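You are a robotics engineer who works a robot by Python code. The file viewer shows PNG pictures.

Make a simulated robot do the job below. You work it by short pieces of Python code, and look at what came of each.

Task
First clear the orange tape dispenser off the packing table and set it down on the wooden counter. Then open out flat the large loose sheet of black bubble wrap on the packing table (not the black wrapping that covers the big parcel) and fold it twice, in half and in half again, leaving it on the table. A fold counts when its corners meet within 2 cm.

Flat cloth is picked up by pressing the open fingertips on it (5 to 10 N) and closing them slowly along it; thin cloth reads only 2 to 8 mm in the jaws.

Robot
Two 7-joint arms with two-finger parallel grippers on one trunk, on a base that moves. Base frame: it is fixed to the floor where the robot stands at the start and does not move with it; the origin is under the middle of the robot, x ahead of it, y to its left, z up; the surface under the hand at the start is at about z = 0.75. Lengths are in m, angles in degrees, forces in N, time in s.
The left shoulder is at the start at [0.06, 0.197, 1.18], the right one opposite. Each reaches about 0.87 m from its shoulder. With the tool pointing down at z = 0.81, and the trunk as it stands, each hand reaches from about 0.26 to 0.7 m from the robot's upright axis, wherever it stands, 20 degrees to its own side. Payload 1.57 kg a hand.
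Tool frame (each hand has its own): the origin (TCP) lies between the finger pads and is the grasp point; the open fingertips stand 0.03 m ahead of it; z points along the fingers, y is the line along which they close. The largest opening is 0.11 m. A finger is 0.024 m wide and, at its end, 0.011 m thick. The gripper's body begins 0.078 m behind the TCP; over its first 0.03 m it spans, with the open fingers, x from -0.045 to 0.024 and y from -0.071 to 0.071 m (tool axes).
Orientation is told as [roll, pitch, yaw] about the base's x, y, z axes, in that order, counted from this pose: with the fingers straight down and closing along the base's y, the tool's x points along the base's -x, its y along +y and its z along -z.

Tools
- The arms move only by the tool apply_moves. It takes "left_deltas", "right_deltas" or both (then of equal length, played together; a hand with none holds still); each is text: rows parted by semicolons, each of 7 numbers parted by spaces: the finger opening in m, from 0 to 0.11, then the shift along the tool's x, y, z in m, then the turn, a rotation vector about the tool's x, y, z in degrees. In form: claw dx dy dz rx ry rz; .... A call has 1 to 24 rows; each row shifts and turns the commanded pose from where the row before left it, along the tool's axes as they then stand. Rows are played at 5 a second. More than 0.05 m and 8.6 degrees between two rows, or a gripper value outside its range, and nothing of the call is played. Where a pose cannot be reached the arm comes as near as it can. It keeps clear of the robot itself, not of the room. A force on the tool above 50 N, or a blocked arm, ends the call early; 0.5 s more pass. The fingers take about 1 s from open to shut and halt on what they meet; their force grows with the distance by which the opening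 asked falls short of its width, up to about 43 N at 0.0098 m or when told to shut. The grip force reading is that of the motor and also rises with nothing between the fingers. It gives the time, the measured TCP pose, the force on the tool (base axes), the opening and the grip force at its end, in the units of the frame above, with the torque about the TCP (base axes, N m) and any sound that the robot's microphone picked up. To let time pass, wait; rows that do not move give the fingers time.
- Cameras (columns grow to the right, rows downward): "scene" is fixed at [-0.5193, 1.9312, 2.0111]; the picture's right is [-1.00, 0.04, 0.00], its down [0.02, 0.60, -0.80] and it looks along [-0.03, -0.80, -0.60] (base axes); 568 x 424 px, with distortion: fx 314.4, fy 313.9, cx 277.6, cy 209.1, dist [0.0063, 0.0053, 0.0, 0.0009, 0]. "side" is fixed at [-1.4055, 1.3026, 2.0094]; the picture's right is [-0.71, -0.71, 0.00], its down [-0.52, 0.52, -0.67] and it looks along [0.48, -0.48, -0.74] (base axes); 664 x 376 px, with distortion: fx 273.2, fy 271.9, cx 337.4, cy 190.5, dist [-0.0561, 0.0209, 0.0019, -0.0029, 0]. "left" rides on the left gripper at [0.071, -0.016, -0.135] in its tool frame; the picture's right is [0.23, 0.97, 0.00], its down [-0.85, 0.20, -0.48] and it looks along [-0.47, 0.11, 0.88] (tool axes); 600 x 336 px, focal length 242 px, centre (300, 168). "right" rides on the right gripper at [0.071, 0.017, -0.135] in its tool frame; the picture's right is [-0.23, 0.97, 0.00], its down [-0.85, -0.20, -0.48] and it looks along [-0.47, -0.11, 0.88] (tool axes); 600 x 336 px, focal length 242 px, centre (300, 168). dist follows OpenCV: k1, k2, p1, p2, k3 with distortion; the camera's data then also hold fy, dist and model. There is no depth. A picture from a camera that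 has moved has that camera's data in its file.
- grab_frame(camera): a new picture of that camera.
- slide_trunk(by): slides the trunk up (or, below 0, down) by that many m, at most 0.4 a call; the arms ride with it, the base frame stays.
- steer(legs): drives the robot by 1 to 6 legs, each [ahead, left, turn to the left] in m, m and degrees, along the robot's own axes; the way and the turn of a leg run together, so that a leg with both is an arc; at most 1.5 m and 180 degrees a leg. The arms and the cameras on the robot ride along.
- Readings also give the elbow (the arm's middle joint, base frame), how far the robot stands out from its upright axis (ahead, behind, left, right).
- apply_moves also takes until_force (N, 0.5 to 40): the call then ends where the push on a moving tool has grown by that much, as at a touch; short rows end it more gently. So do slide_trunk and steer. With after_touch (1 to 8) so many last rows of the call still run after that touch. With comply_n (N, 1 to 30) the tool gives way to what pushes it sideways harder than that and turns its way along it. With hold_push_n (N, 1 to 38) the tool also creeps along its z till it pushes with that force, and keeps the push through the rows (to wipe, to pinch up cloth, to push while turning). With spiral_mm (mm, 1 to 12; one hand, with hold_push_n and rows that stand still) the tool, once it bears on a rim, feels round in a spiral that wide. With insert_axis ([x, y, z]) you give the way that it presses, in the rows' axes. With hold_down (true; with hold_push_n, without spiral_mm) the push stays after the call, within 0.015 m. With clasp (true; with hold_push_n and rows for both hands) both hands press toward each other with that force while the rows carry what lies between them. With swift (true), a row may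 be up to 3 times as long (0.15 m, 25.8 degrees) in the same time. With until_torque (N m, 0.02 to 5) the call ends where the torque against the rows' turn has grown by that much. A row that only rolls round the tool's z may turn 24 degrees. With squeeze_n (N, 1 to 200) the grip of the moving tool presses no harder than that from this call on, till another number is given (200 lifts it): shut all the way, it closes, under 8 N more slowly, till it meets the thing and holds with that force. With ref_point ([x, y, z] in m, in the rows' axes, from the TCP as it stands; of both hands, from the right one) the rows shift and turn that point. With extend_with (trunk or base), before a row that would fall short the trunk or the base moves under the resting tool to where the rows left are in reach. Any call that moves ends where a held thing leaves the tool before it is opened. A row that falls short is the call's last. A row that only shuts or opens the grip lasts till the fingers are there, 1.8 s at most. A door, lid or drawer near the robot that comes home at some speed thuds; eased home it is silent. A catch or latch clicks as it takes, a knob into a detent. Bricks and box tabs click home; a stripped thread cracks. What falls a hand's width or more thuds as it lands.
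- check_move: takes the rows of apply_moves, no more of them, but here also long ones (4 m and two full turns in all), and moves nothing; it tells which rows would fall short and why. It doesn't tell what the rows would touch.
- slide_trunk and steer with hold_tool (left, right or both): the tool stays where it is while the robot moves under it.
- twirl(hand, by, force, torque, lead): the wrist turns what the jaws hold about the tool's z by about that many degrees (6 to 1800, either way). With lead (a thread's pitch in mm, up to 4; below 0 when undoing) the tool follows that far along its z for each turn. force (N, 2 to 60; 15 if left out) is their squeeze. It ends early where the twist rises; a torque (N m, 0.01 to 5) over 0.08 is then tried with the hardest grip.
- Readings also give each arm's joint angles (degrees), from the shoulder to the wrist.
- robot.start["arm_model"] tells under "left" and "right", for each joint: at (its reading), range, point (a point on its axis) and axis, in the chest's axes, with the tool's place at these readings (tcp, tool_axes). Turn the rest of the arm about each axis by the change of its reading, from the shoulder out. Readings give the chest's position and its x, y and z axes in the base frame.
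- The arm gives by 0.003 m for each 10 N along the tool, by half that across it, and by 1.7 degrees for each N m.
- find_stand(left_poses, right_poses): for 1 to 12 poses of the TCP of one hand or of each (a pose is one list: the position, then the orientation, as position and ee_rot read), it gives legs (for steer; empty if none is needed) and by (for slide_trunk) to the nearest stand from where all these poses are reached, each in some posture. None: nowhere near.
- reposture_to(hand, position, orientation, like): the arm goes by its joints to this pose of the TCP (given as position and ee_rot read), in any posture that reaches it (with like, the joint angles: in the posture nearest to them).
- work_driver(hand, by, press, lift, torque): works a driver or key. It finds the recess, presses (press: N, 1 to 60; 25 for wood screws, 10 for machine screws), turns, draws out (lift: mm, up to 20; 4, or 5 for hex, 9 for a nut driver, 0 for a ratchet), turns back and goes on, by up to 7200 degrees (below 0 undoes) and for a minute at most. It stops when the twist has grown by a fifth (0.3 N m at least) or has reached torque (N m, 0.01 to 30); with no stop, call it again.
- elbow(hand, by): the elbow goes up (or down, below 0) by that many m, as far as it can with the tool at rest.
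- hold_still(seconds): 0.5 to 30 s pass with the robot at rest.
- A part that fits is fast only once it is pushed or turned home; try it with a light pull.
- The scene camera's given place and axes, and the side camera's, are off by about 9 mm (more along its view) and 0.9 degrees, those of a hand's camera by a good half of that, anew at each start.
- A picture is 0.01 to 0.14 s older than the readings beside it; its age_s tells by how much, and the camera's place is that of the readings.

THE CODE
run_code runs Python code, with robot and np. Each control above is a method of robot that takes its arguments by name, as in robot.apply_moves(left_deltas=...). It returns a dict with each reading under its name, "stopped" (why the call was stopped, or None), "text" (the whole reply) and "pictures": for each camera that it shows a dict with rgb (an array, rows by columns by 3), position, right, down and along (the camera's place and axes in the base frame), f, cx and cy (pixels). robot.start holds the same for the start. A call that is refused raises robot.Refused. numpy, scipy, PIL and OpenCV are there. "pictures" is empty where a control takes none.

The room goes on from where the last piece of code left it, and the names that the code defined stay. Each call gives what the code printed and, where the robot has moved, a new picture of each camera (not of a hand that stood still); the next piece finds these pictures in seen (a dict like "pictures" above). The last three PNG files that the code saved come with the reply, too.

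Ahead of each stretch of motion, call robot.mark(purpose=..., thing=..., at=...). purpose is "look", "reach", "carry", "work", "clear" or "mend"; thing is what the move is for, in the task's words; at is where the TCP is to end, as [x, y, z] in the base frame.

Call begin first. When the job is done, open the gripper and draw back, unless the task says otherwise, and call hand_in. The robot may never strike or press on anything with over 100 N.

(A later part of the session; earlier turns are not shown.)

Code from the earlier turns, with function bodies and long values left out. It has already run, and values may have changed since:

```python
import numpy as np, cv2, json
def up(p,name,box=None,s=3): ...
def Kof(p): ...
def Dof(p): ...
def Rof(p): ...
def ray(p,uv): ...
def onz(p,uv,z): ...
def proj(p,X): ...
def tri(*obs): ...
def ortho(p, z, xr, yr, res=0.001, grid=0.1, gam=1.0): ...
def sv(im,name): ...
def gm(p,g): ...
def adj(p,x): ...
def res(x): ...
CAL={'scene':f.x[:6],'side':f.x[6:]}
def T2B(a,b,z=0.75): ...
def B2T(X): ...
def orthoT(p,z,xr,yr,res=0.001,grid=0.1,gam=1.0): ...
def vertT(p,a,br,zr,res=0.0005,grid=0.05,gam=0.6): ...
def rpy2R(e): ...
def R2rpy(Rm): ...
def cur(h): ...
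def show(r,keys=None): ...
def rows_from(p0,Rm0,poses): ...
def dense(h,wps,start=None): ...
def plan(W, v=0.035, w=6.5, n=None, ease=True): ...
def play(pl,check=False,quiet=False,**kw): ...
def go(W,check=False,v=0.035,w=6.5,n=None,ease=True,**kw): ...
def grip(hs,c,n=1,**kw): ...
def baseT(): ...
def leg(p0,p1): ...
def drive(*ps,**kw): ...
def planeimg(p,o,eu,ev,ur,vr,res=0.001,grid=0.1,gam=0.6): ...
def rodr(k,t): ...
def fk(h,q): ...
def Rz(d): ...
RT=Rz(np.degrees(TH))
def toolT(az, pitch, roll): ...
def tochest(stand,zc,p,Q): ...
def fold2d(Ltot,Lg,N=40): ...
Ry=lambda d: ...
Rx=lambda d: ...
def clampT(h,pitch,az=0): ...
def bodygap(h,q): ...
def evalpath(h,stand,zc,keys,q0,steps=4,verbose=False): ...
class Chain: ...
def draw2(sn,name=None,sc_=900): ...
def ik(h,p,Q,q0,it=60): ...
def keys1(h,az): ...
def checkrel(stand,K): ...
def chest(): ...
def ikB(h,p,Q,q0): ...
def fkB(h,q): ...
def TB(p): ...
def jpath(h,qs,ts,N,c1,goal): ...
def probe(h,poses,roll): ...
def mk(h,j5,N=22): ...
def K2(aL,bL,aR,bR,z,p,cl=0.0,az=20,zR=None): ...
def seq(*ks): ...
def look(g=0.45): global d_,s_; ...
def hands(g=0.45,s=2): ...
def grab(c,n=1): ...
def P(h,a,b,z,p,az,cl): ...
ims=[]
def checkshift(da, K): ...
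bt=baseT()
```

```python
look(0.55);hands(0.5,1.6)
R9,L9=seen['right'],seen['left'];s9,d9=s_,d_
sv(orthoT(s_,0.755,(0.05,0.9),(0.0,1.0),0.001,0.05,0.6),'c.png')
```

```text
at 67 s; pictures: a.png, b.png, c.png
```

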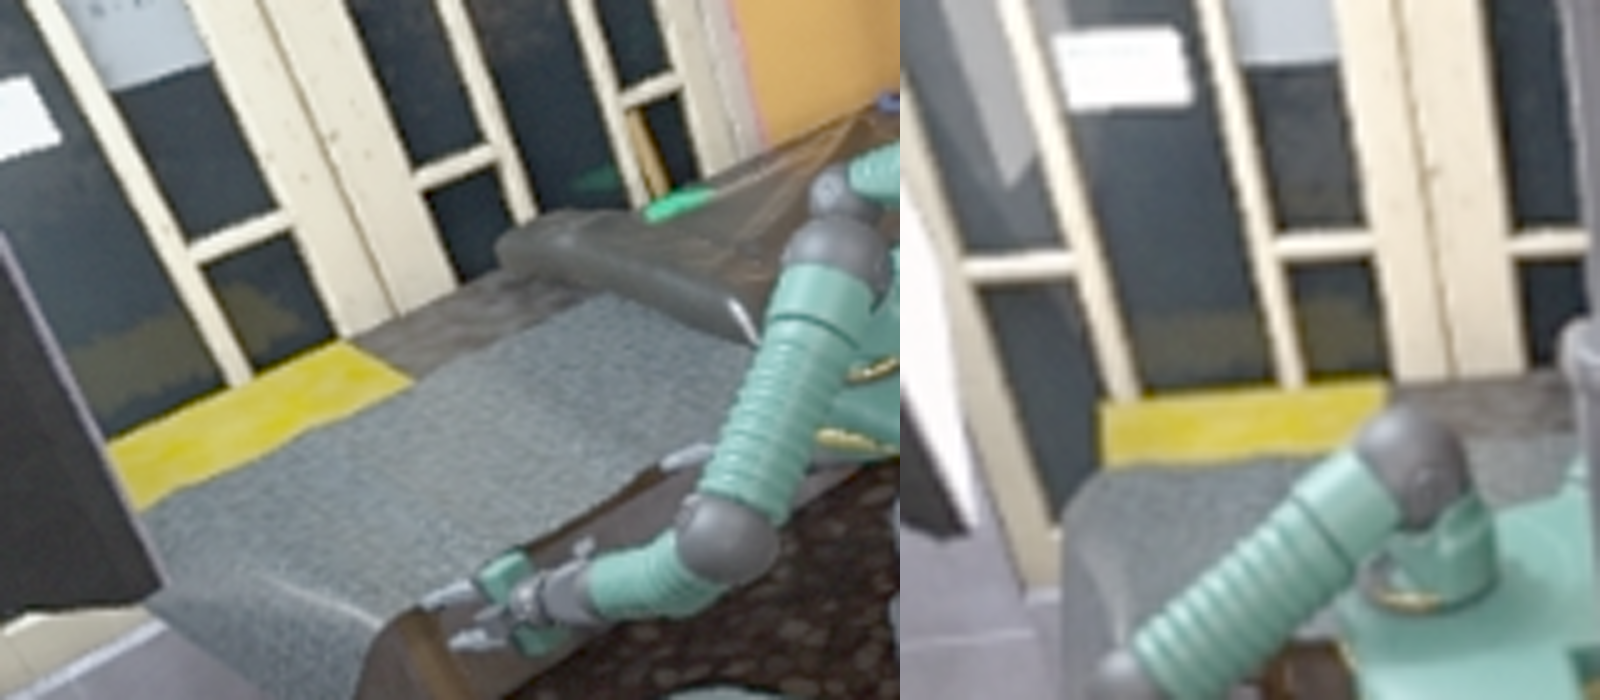

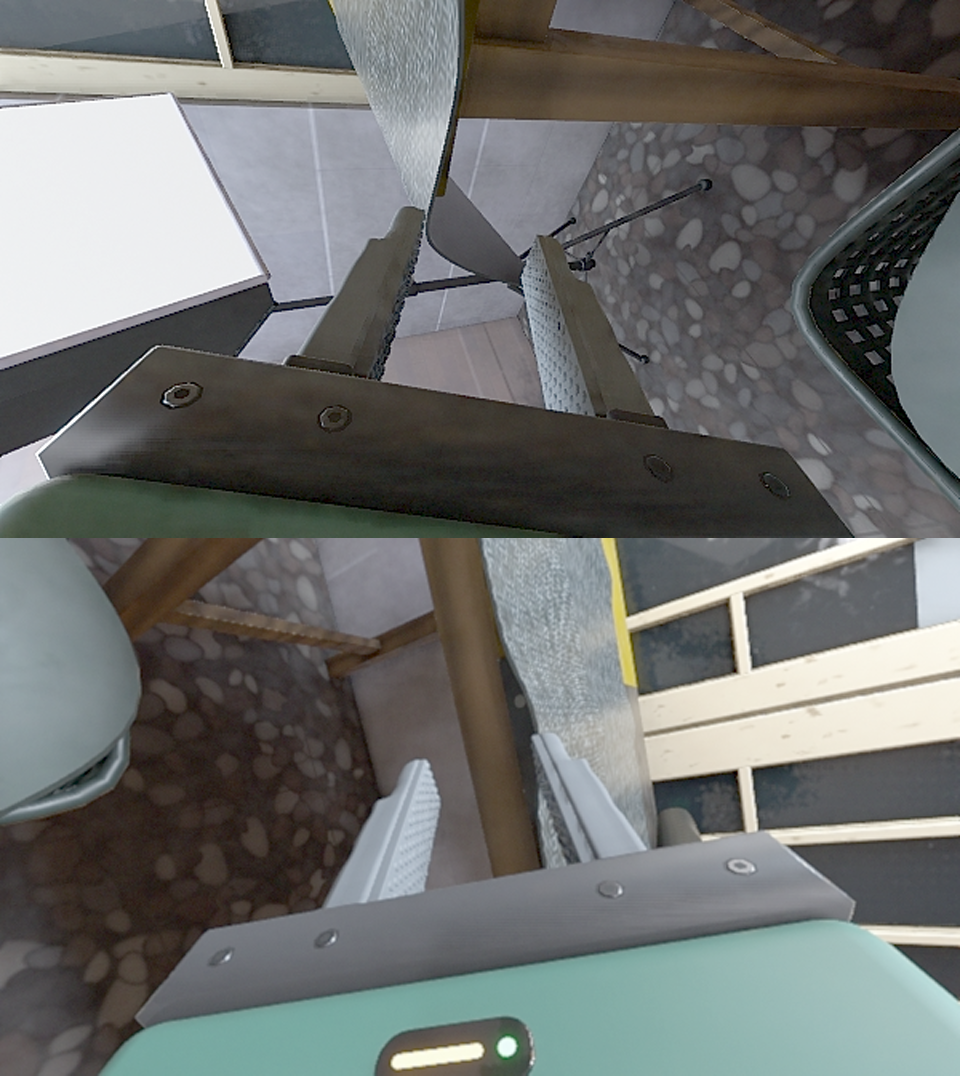

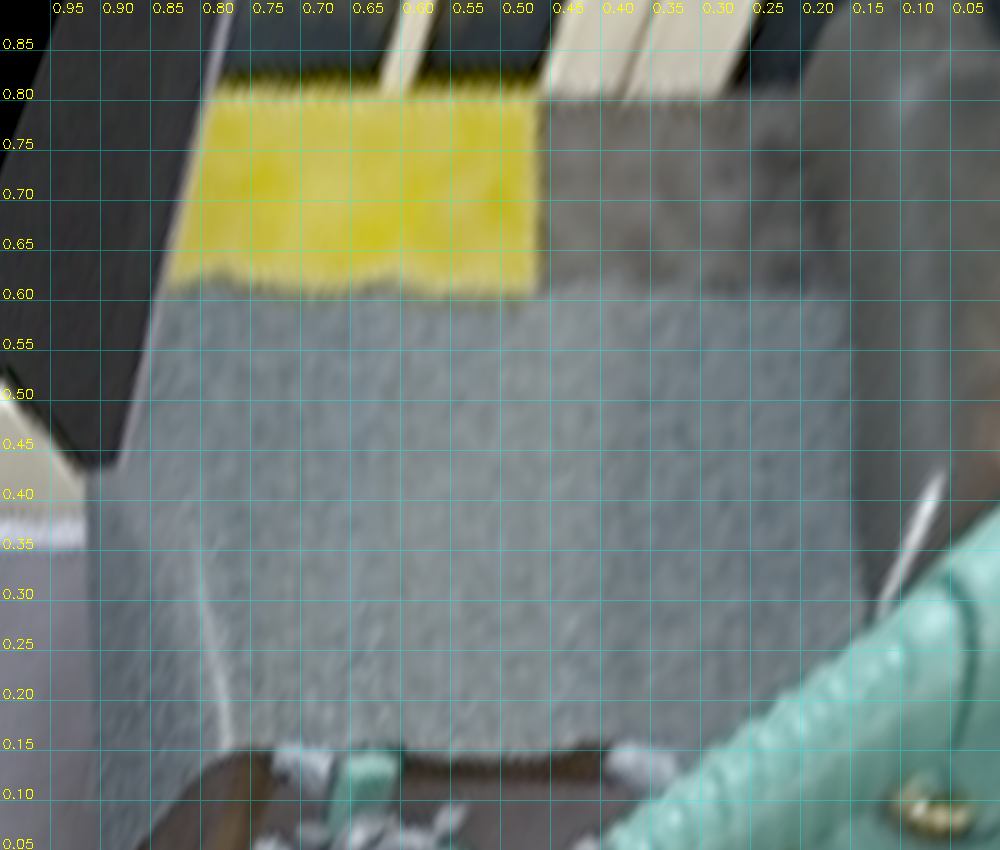

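```python
sv(np.vstack([vertT(p,0.15,(0.6,0.95),(0.58,0.80),0.0004,0.02,0.5) for p in (L9,s9)]),'a.png')
up(gm(s9,0.5),'b.png',(25,200,125,270),11)
up(gm(L9,0.45),'c.png',(220,40,380,220),6)
```

```text
at 67 s; pictures: a.png, b.png, c.png
```

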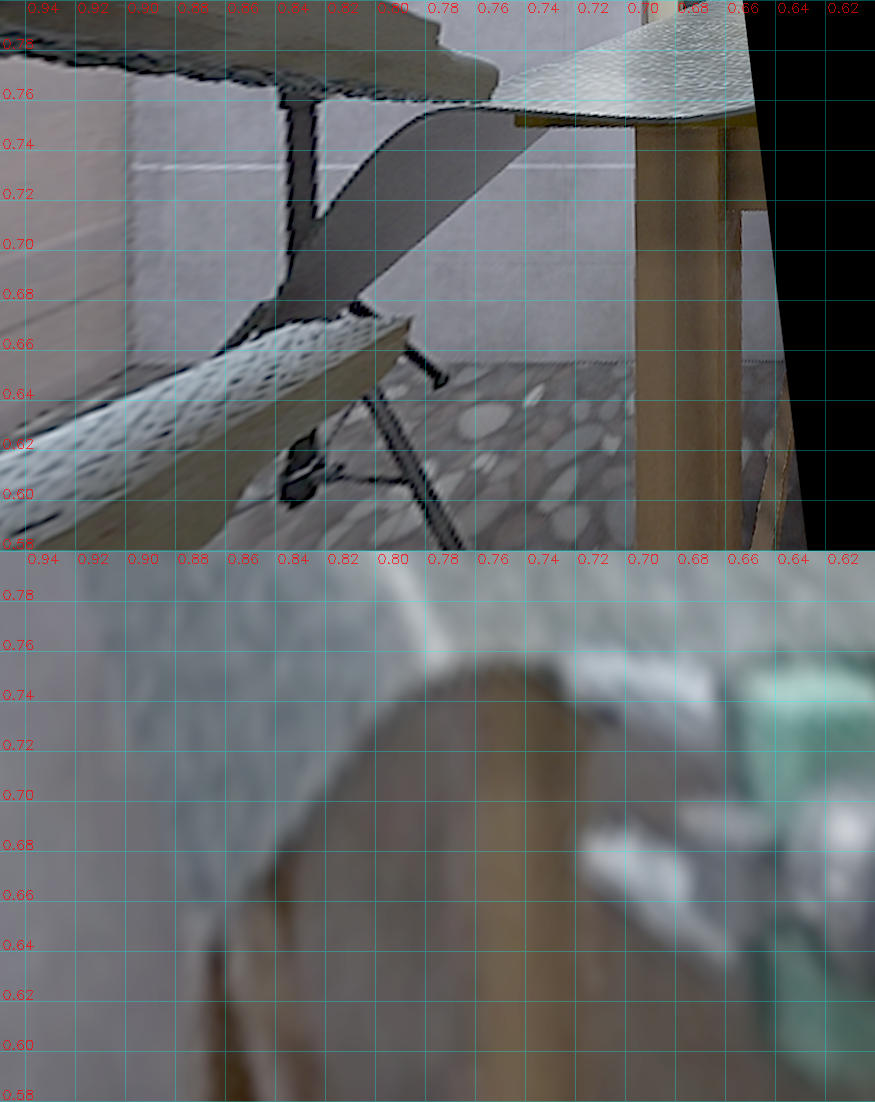

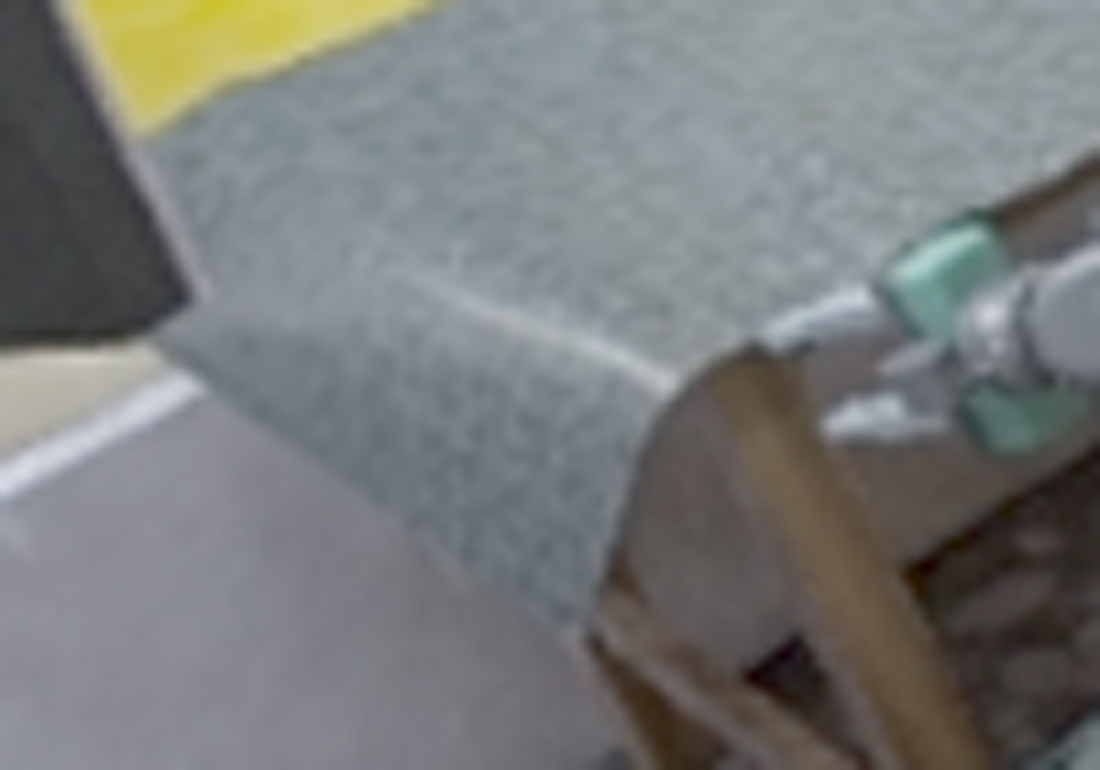

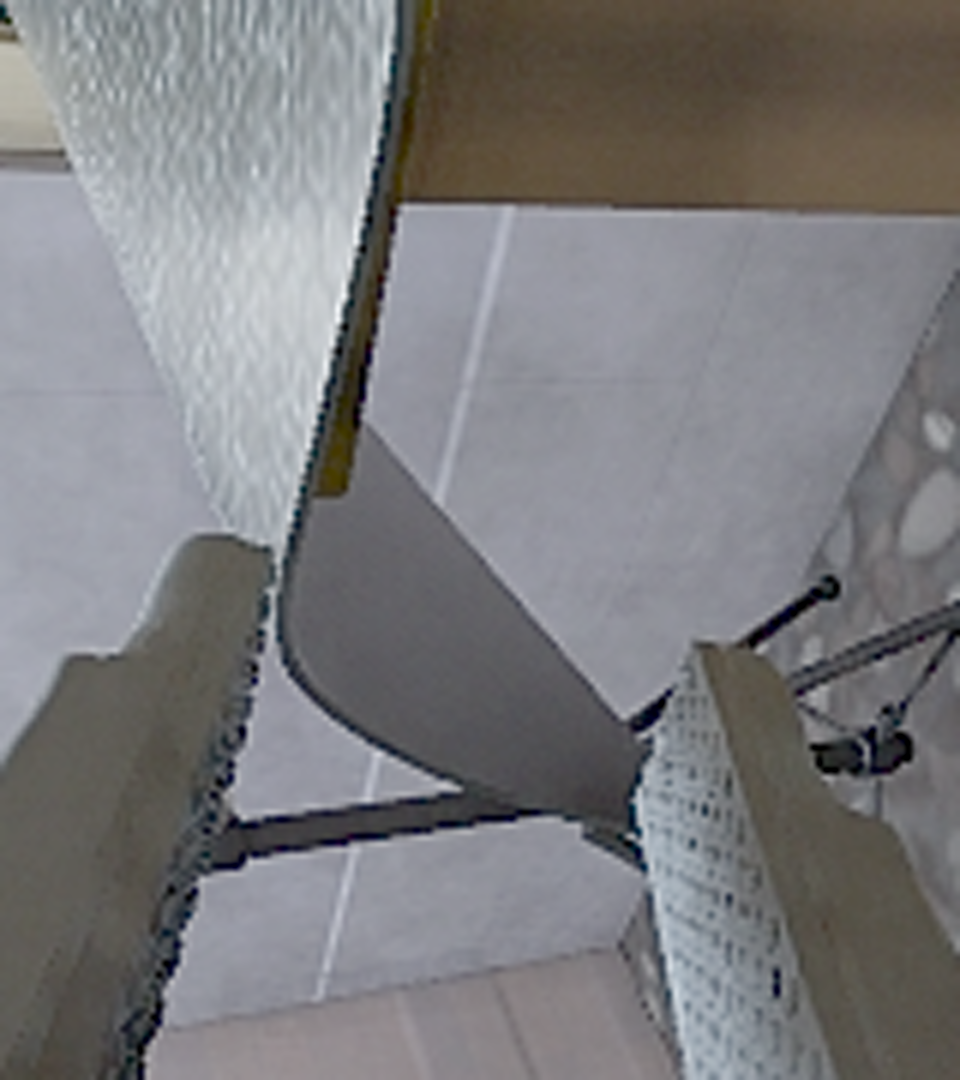

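```python
QL2=RT@Rx(-38)@clampT('left',18,20); GL2=T2B(0.152,0.82,0.716)
QR2=RT@clampT('right',30,0); GR2=T2B(0.155,0.19,0.768)
W={'left':[(GL2-0.06*QL2[:,2],QL2,0.048)],'right':[(GR2-0.06*QR2[:,2],QR2,0.048)]}
c=go({'left':W['left']+[(GL2+0.01*QL2[:,2],QL2,0.048)],'right':W['right']+[(GR2+0.01*QR2[:,2],QR2,0.048)]},check=True)
if 'every' in c['text']:
    robot.mark(purpose='reach',thing='large loose sheet of black bubble wrap',at=GR2.tolist())
    r=go(W,v=0.028,w=5)
```

```text
10 every row is in reach
t 69.8 stopped: None base [-0.1825, 0.3164, -30.7] chest z 1.1799
  left T [0.0982 0.8141 0.742 ] rpy [-59.7, 29.5, 75.3] F [-0.3, -0.1, -0.3] open 0.0477 gf 0.1 q [99.3, 127.4, 83.2, 59.7, -44.0, 28.3, 33.0]
  right T [0.1015 0.1895 0.7978] rpy [59.9, 0.0, -126.3] F [0.7, 0.7, -0.3] open 0.0476 gf 0.1 q [0.4, 95.3, 40.7, 119.7, 19.9, -102.6, 58.4]
   left joints allow a turn about the tool's z of: [120.0, -190.0] | right joints allow a turn about the tool's z of: [70.0, -100.0]
at 70 s; pictures: scene, right, left, side
```

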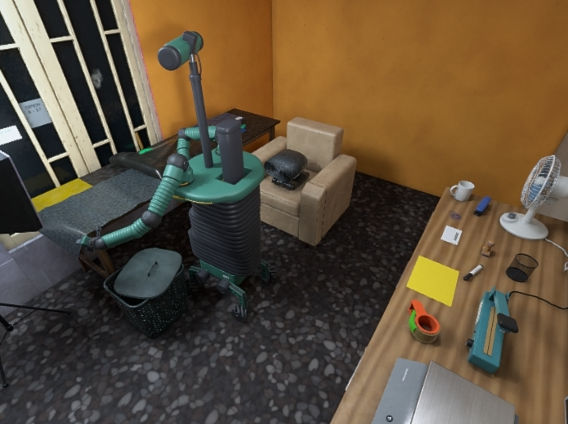

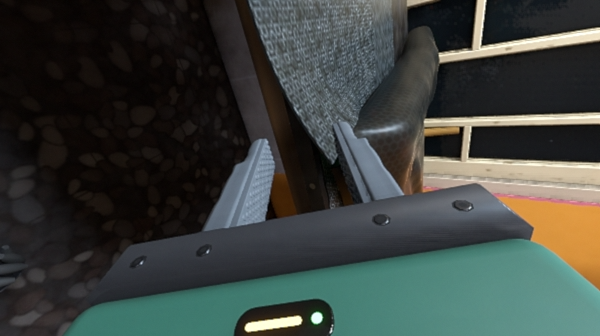

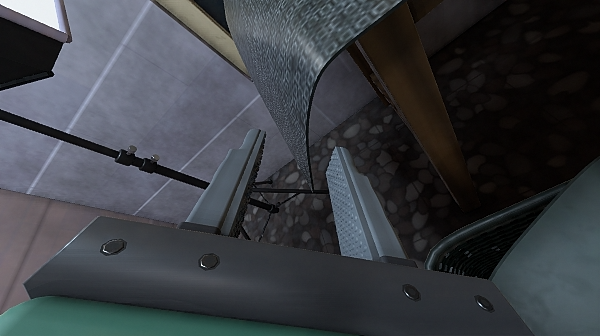

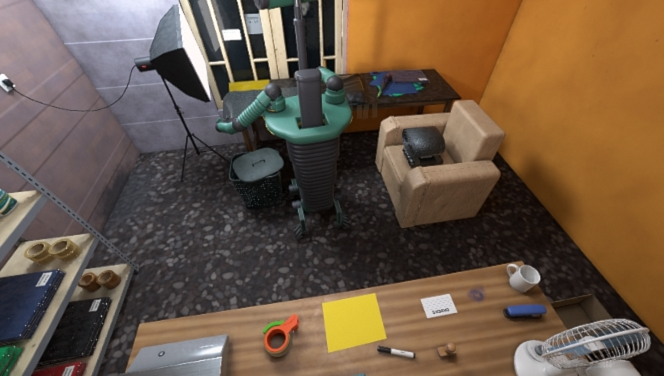

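```python
R10,L10=seen['right'],seen['left']
def ona(p,uv,a):
    o,d=ray(p,uv);o=B2T(o);d=B2T(d);return o+d*(a-o[0])/d[0]
print('left corner',tri((L10,(313,191)),(s9,(25+585/11,200+632/11)))[1],np.round(B2T(tri((L10,(313,191)),(s9,(25+585/11,200+632/11)))[0]),3))
for a in(0.145,0.155,0.165): print(a,'R',[np.round(ona(R10,u,a)[1:],3).tolist() for u in((248,0),(270,65),(295,115),(333,164))],'L',[np.round(ona(L10,u,a)[1:],3).tolist() for u in((403,0),(345,47),(318,78),(308,120),(313,191))])
up(gm(R10,0.5),'a.png',(230,0,450,220),5)
sv(np.vstack([vertT(p,0.152,(0.6,0.95),(0.62,0.80),0.0004,0.02,0.5) for p in (L9,L10)]),'b.png')
```

```text
left corner [0.004099775705994375, 0.0040997757059945275] [0.148 0.863 0.645]
0.145 R [[0.289, 0.759], [0.247, 0.763], [0.208, 0.774], [0.165, 0.799]] L [[0.713, 0.753], [0.751, 0.755], [0.775, 0.751], [0.802, 0.728], [0.861, 0.642]]
0.155 R [[0.29, 0.751], [0.246, 0.755], [0.205, 0.767], [0.159, 0.793]] L [[0.71, 0.747], [0.751, 0.749], [0.777, 0.744], [0.805, 0.719], [0.869, 0.627]]
0.165 R [[0.292, 0.743], [0.245, 0.747], [0.202, 0.76], [0.153, 0.788]] L [[0.707, 0.74], [0.751, 0.742], [0.778, 0.737], [0.809, 0.711], [0.877, 0.612]]
at 70 s; pictures: a.png, b.png
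```

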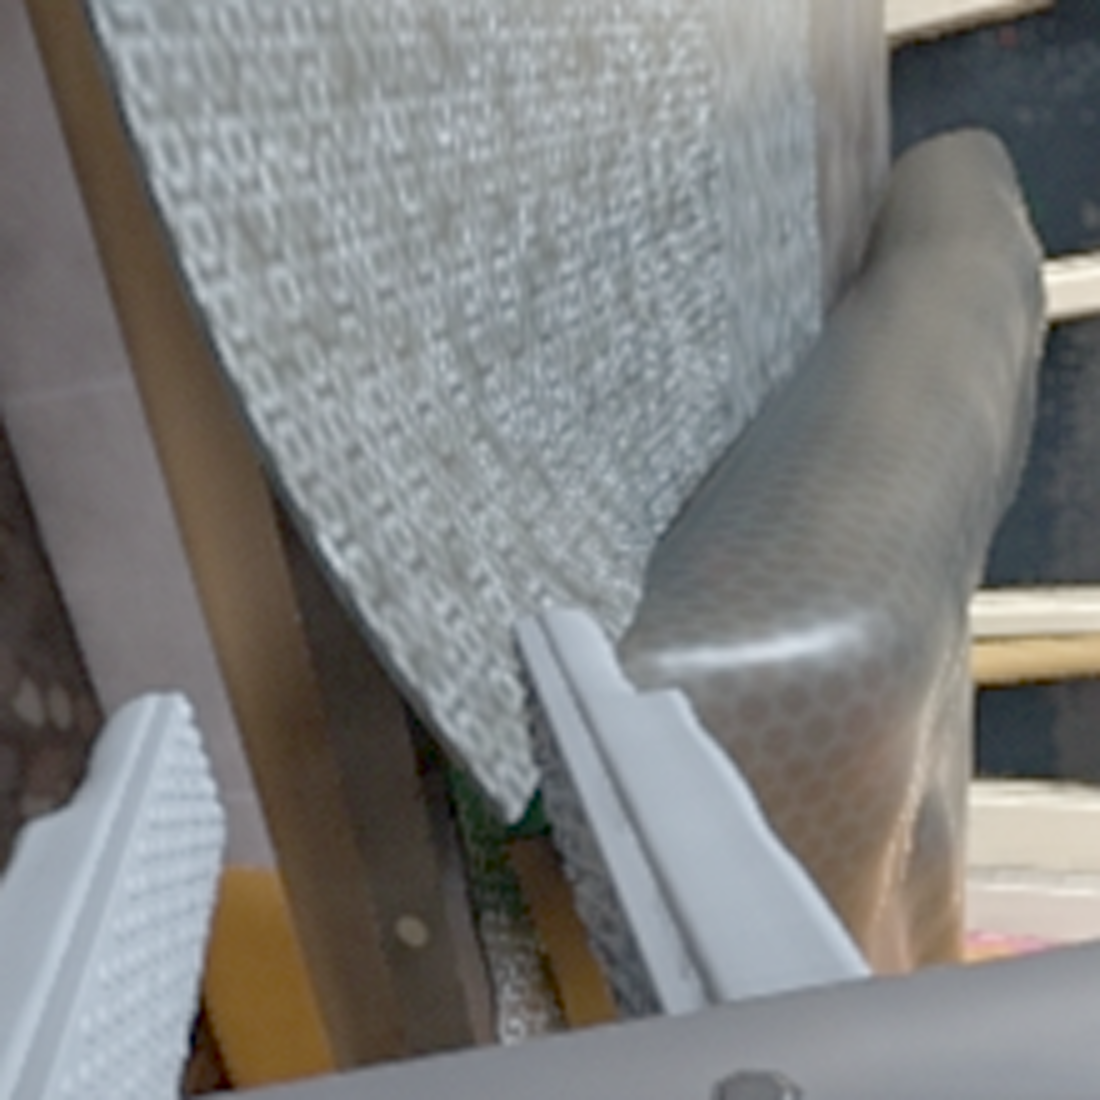

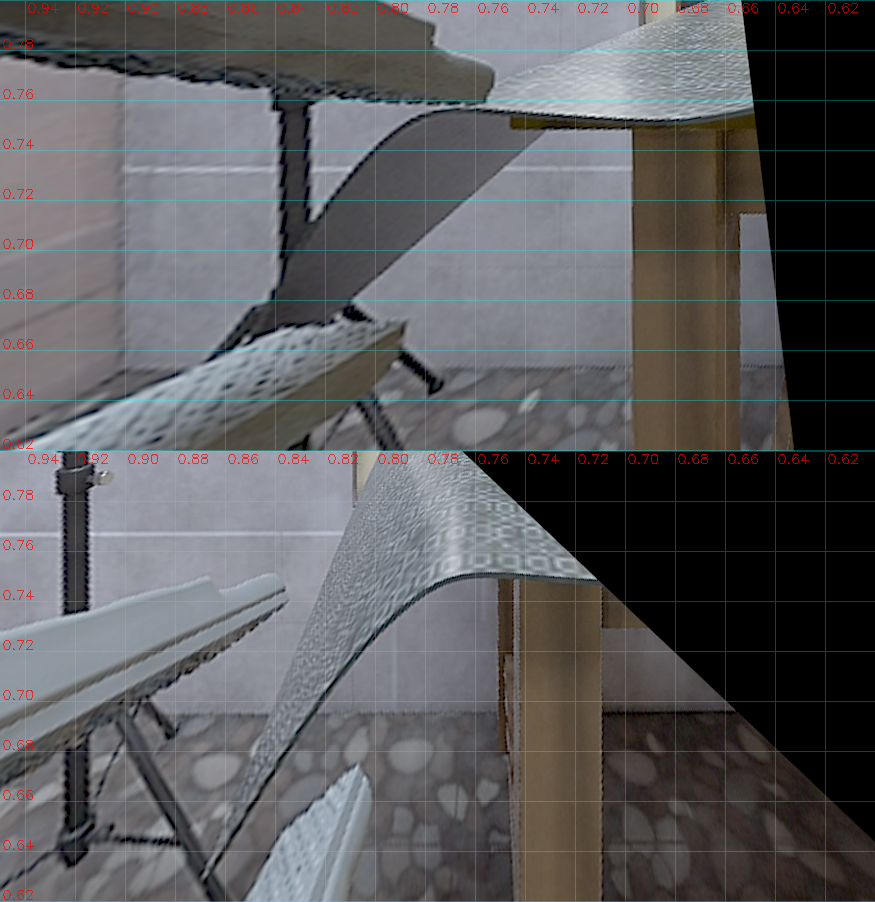

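```python
GL2=T2B(0.147,0.820,0.711); GR2=T2B(0.150,0.196,0.782); QR2=RT@Rx(-15)@clampT('right',25,0)
r=go({'left':[(GL2,QL2,0.048)],'right':[(GR2,QR2,0.048)]},v=0.02,w=5)
r=grip(['left','right'],0.0)
```

```text
t 71.2 stopped: None base [-0.1825, 0.3164, -30.7] chest z 1.1799
  left T [0.1472 0.821  0.7117] rpy [-59.6, 29.7, 75.8] F [0.3, -0.1, 0.0] open 0.0477 gf 0.1 q [79.7, 130.4, 96.8, 36.2, -36.7, 33.7, 21.2]
  right T [0.1497 0.1951 0.782 ] rpy [65.2, -14.9, -126.7] F [-0.6, 0.3, 0.2] open 0.0476 gf 0.1 q [-6.6, 96.6, 38.3, 104.6, 25.7, -100.4, 46.4]
   left joints allow a turn about the tool's z of: [190.0, -170.0] | right joints allow a turn about the tool's z of: [90.0, -90.0]
t 73.7 stopped: None base [-0.1825, 0.3164, -30.7] chest z 1.1799
  left T [0.1474 0.8211 0.7112] rpy [-59.6, 29.9, 75.7] F [-0.4, 0.3, 0.1] open 0.0035 gf 23.7 q [79.3, 130.4, 97.1, 35.5, -36.3, 34.1, 20.9]
  right T [0.1506 0.1959 0.7828] rpy [65.2, -15.3, -126.7] F [-0.5, 0.2, 1.1] open 0.0037 gf 26.0 q [-6.7, 96.5, 38.4, 104.4, 25.9, -100.2, 46.0]
   left_mean force: [-0.06, 0.02, 0.14] | right_mean force: [0.12, 0.16, 0.19] | left joints allow a turn about the tool's z of: [190.0, -170.0] | right joints allow a turn about the tool's z of: [90.0, -90.0]
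at 74 s; pictures: scene, right, left, side
```

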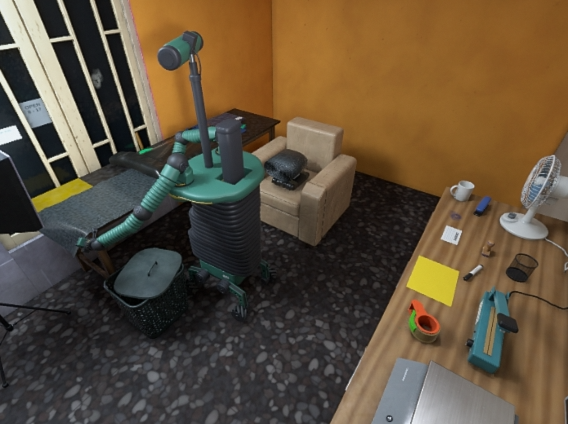

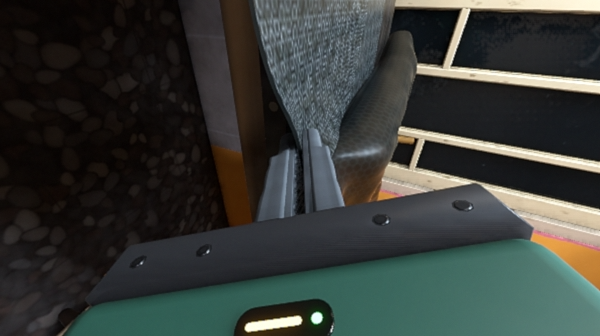

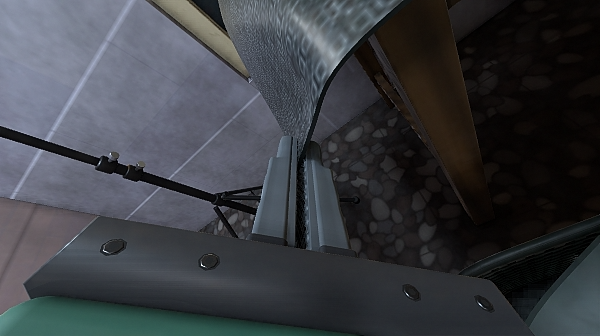

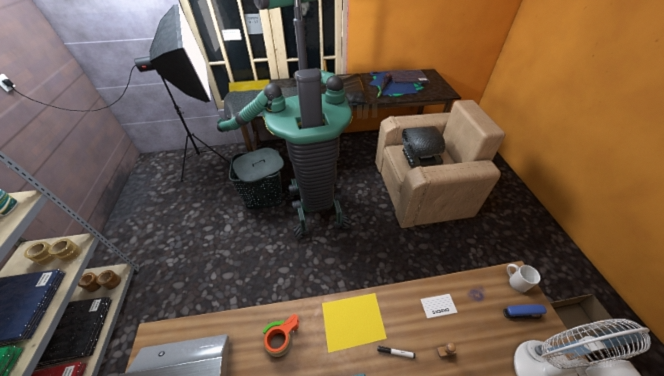

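```python
SPAN=0.648
def F(a,z,p,sh=0.008,cl=0.0,daL=0,dzL=0,azL=20): return {'left':P('left',a+daL,0.194+sh+SPAN,z+dzL,p,azL,cl),'right':P('right',a+0.002,0.194+sh,z,p,0,cl)}
k=F(0.149,0.768,15); k['right']=P('right',0.151,0.202,0.778,25,0,0)
mid={'left':(T2B(0.148,0.838,0.735),RT@Rx(-20)@clampT('left',17,20),0),'right':(T2B(0.151,0.198,0.781),RT@Rx(-8)@clampT('right',25,0),0)}
c=go(seq(mid,k),check=True)
if 'every' in c['text']:
    robot.mark(purpose='work',thing='large loose sheet of black bubble wrap',at=k['left'][0].tolist())
    r=go(seq(mid,k),v=0.02,w=6)
```

```text
8 every row is in reach
t 76.5 stopped: None base [-0.1825, 0.3164, -30.7] chest z 1.1793
  left T [0.1473 0.8492 0.7672] rpy [-76.2, -5.0, 73.1] F [-0.7, -0.6, -0.4] open 0.0035 gf 23.6 q [90.2, 137.8, 100.2, 54.6, -28.6, 17.2, -27.2]
  right T [0.1493 0.202  0.7783] rpy [65.1, 0.1, -126.4] F [0.1, 0.1, -0.1] open 0.0037 gf 25.8 q [-2.1, 97.5, 38.0, 107.4, 16.5, -97.5, 58.2]
   left joints allow a turn about the tool's z of: [0.0, -260.0] | right joints allow a turn about the tool's z of: [70.0, -90.0]
at 77 s; pictures: scene, right, left, side
```

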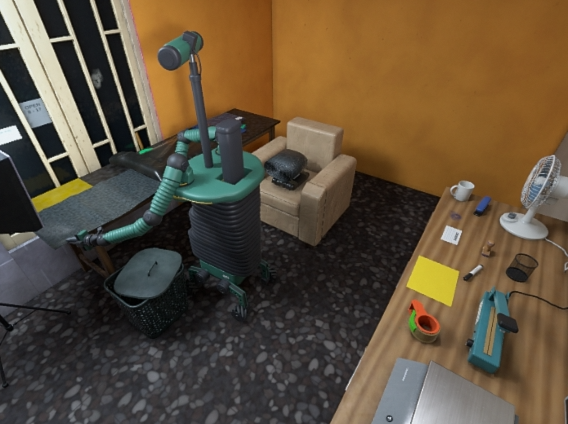

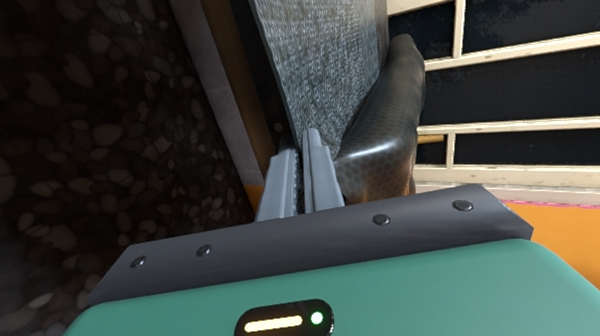

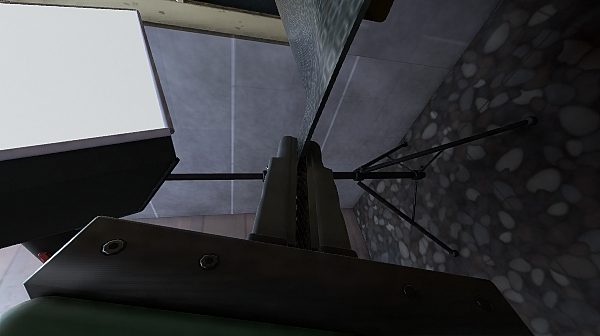

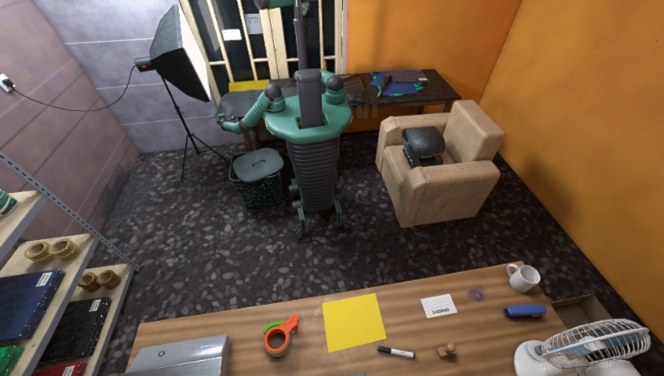

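```python
look(0.55);hands(0.5,1.6)
W=seq(F(0.15,0.84,28),F(0.14,0.98,42),F(0.12,1.12,50),F(0.10,1.225,55))
go(W,check=True,v=0.03);
```

```text
18 every row is in reach
at 77 s; pictures: scene, side, a.png, b.png
```

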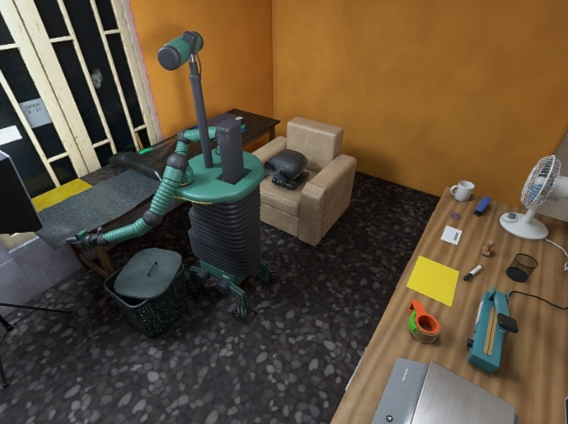

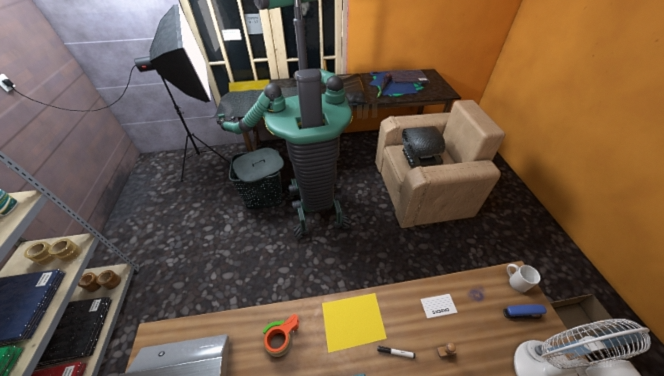

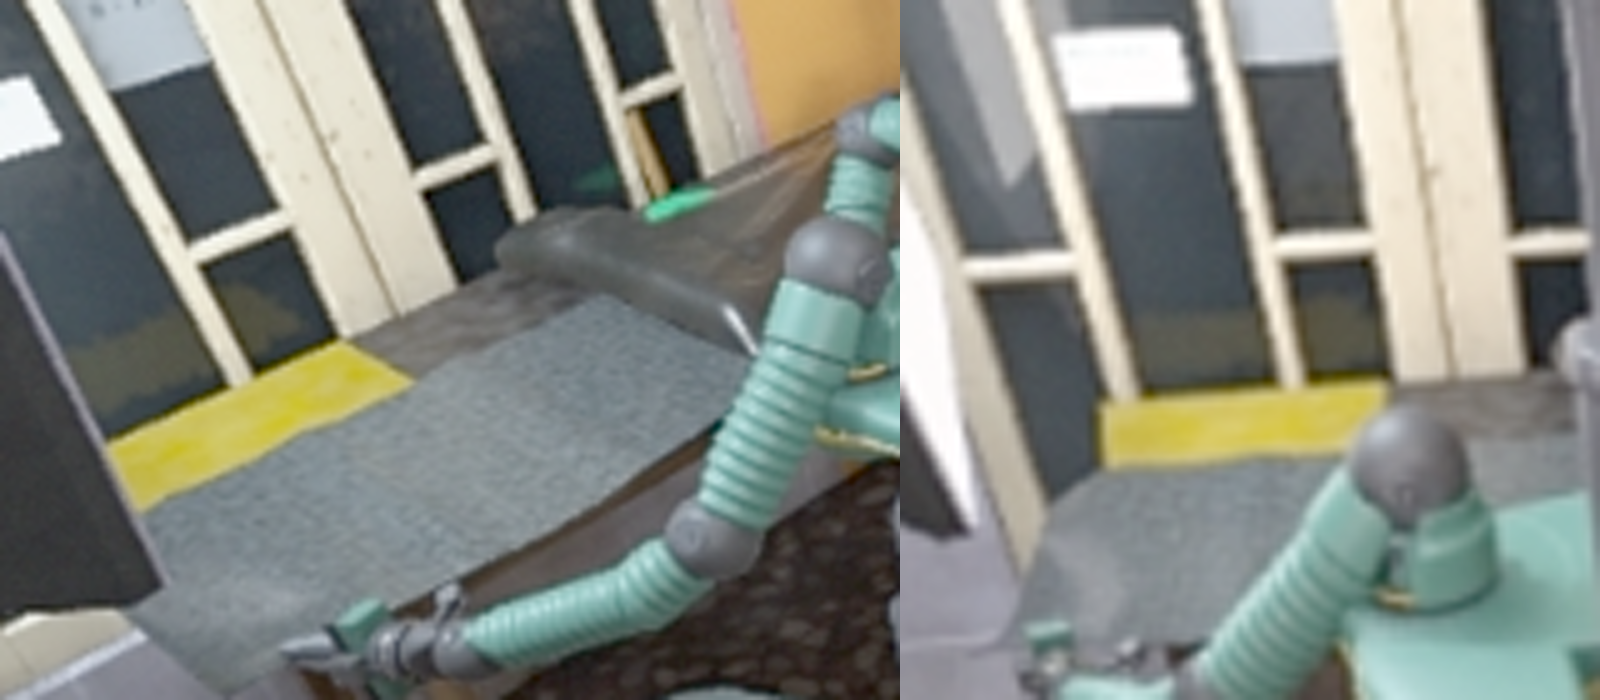

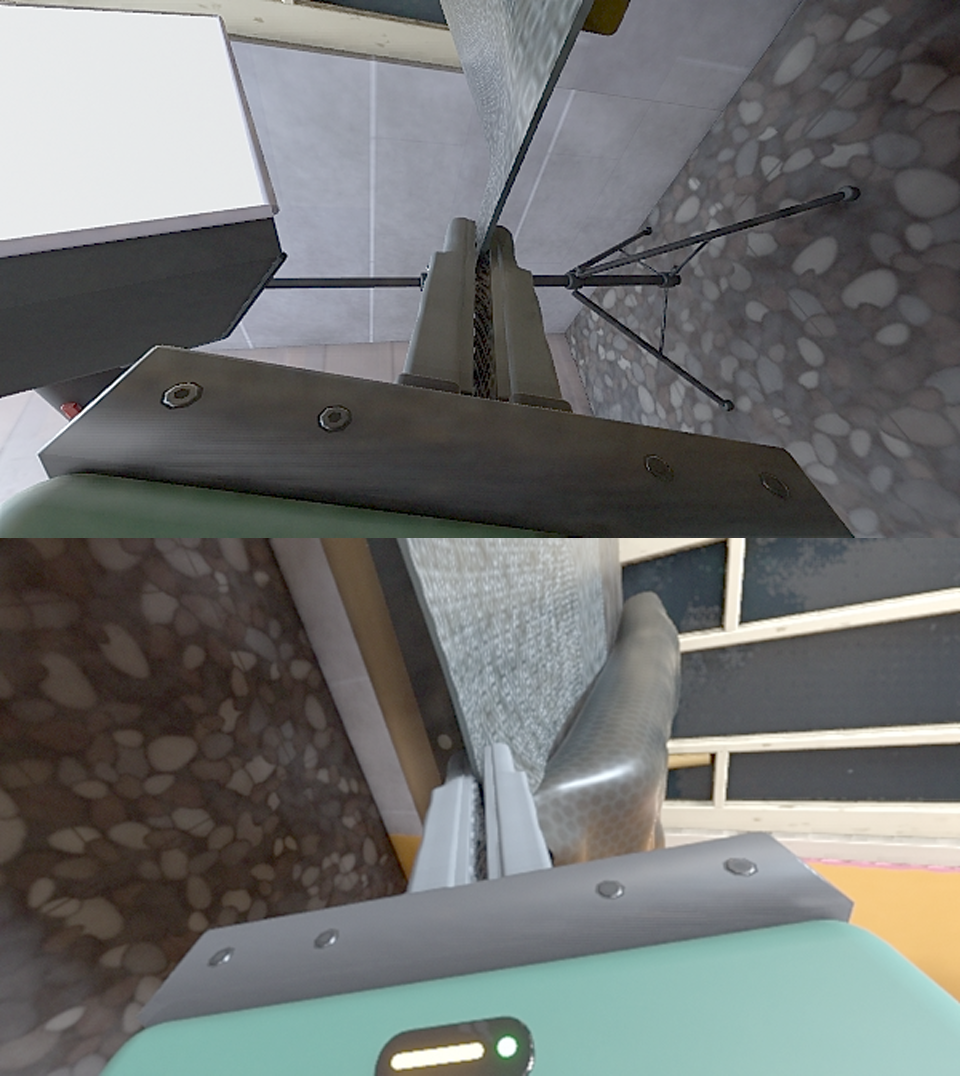

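```python
robot.mark(purpose='work',thing='large loose sheet of black bubble wrap',at=T2B(0.10,0.202,1.225).tolist())
r=go(W,v=0.03)
```

```text
t 81.4 stopped: None base [-0.1825, 0.3164, -30.7] chest z 1.1797
  left T [0.1055 0.8492 1.2256] rpy [-36.7, -16.1, 65.5] F [0.3, 0.6, 0.8] open 0.0035 gf 23.7 q [62.1, 28.9, 16.8, 72.6, 9.7, 43.0, 35.7]
  right T [0.103  0.1999 1.2231] rpy [35.0, 0.1, -126.2] F [-0.1, 0.1, 0.0] open 0.0037 gf 26.0 q [32.8, 50.3, 113.2, 113.0, 99.9, -94.0, 3.2]
   left joints allow a turn about the tool's z of: [240.0, -150.0] | right joints allow a turn about the tool's z of: [190.0, -170.0]
at 82 s; pictures: scene, right, left, side
```

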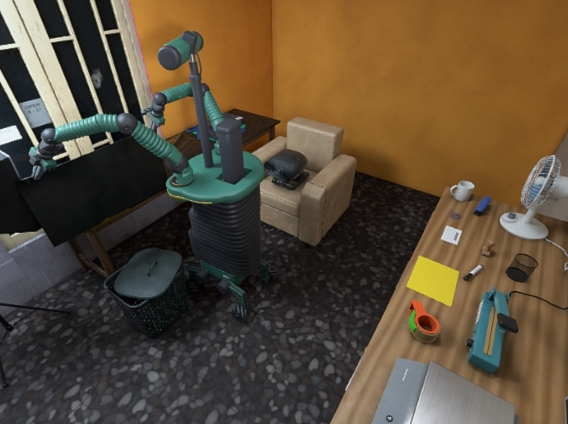

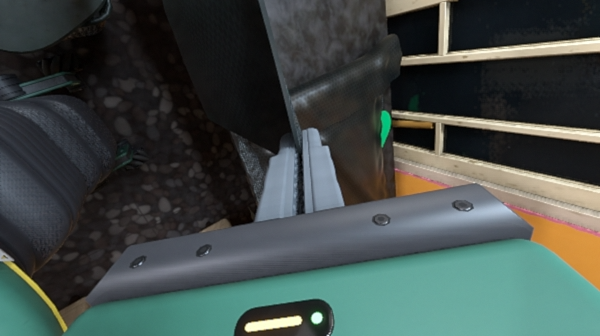

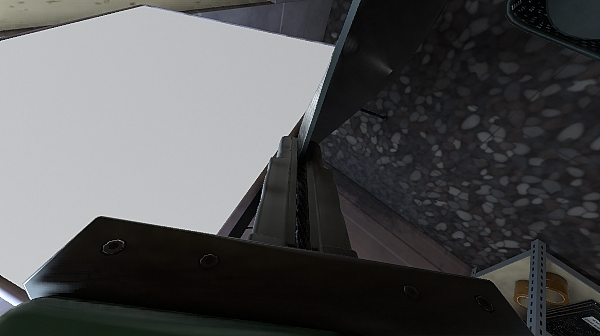

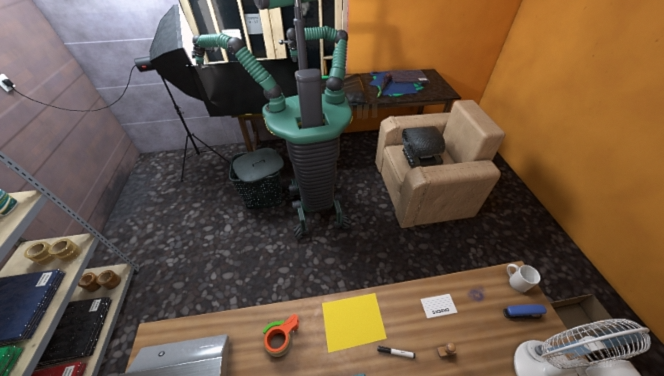

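```python
def look(g=0.45):
    global s_,d_
    s_=adj(seen['scene'],CAL['scene']); d_=adj(seen['side'],CAL['side'])
    a=cv2.resize(gm(s_,g)[120:260,10:190],None,fx=5,fy=5,interpolation=cv2.INTER_CUBIC)
    b=cv2.resize(gm(d_,g)[35:135,200:300],None,fx=7,fy=7,interpolation=cv2.INTER_CUBIC)
    sv(np.hstack([a,b]),'a.png')
look(0.45);hands(0.45,1.6)
```

```text
at 82 s; pictures: a.png, b.png
```

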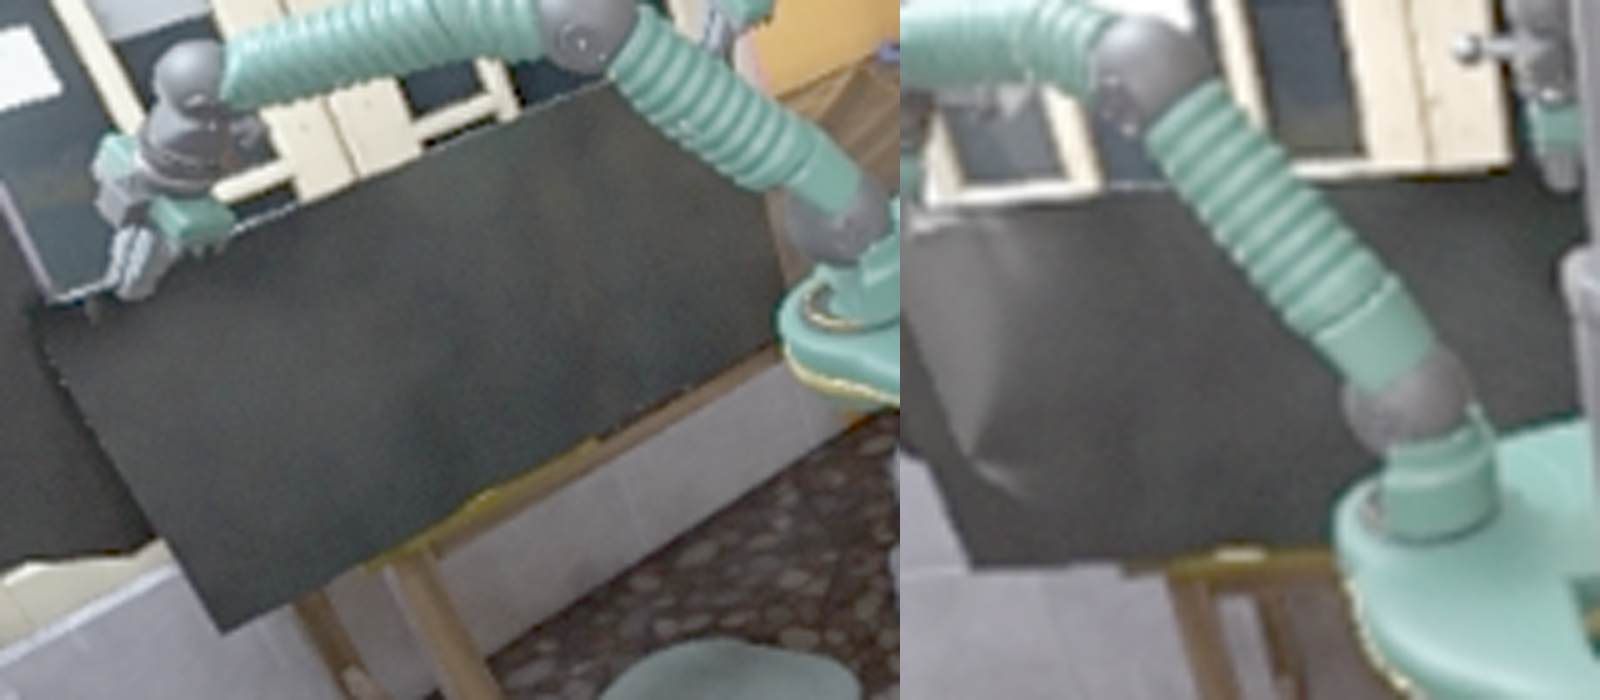

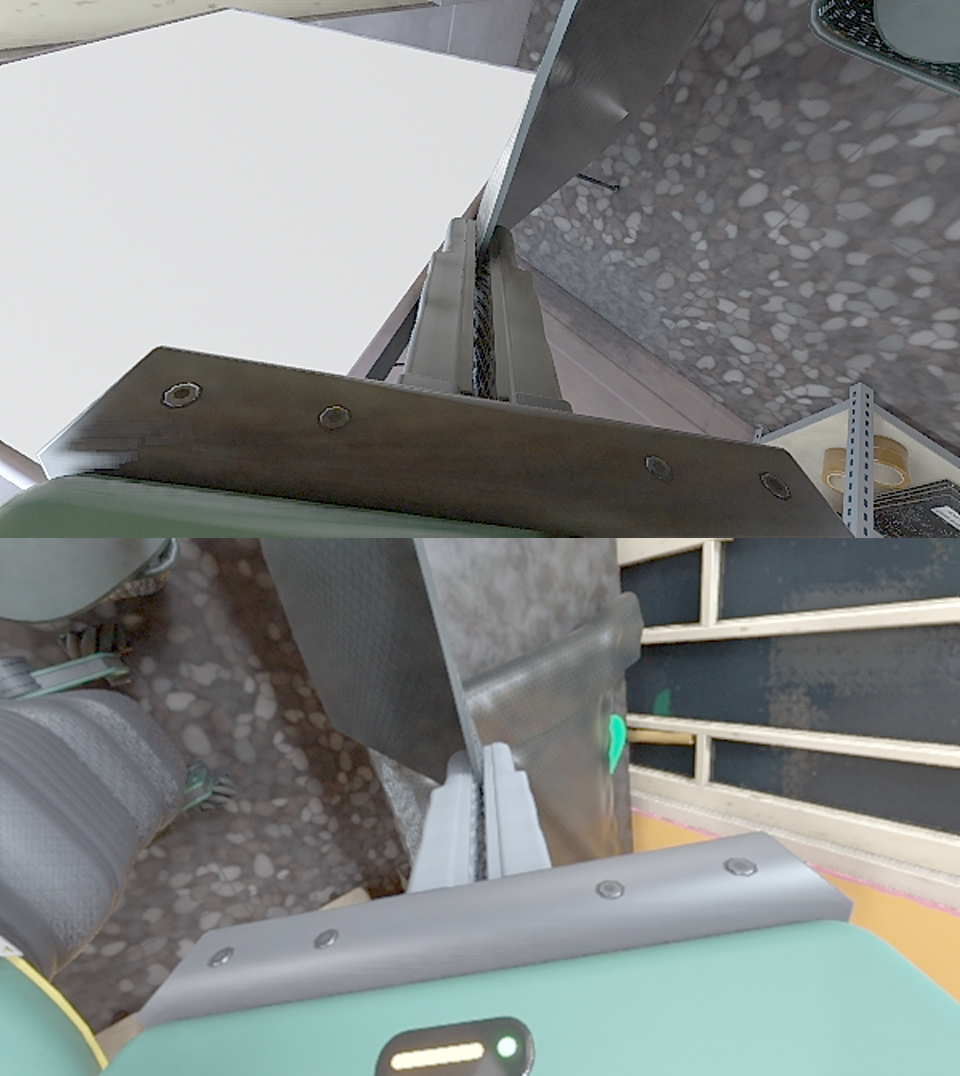

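```python
s11=grab('scene');d11=grab('side');L11=grab('left');R11=grab('right')
up(gm(s11,0.45),'a.png',(0,120,190,270),7)
up(gm(d11,0.45),'b.png',(170,20,320,130),8)
sv(np.hstack([cv2.resize(gm(L11,0.4)[0:200,260:480],None,fx=3,fy=3,interpolation=cv2.INTER_CUBIC),cv2.resize(gm(R11,0.4)[0:200,130:350],None,fx=3,fy=3,interpolation=cv2.INTER_CUBIC)]),'c.png')
```

```text
at 82 s; pictures: a.png, b.png, c.png
```

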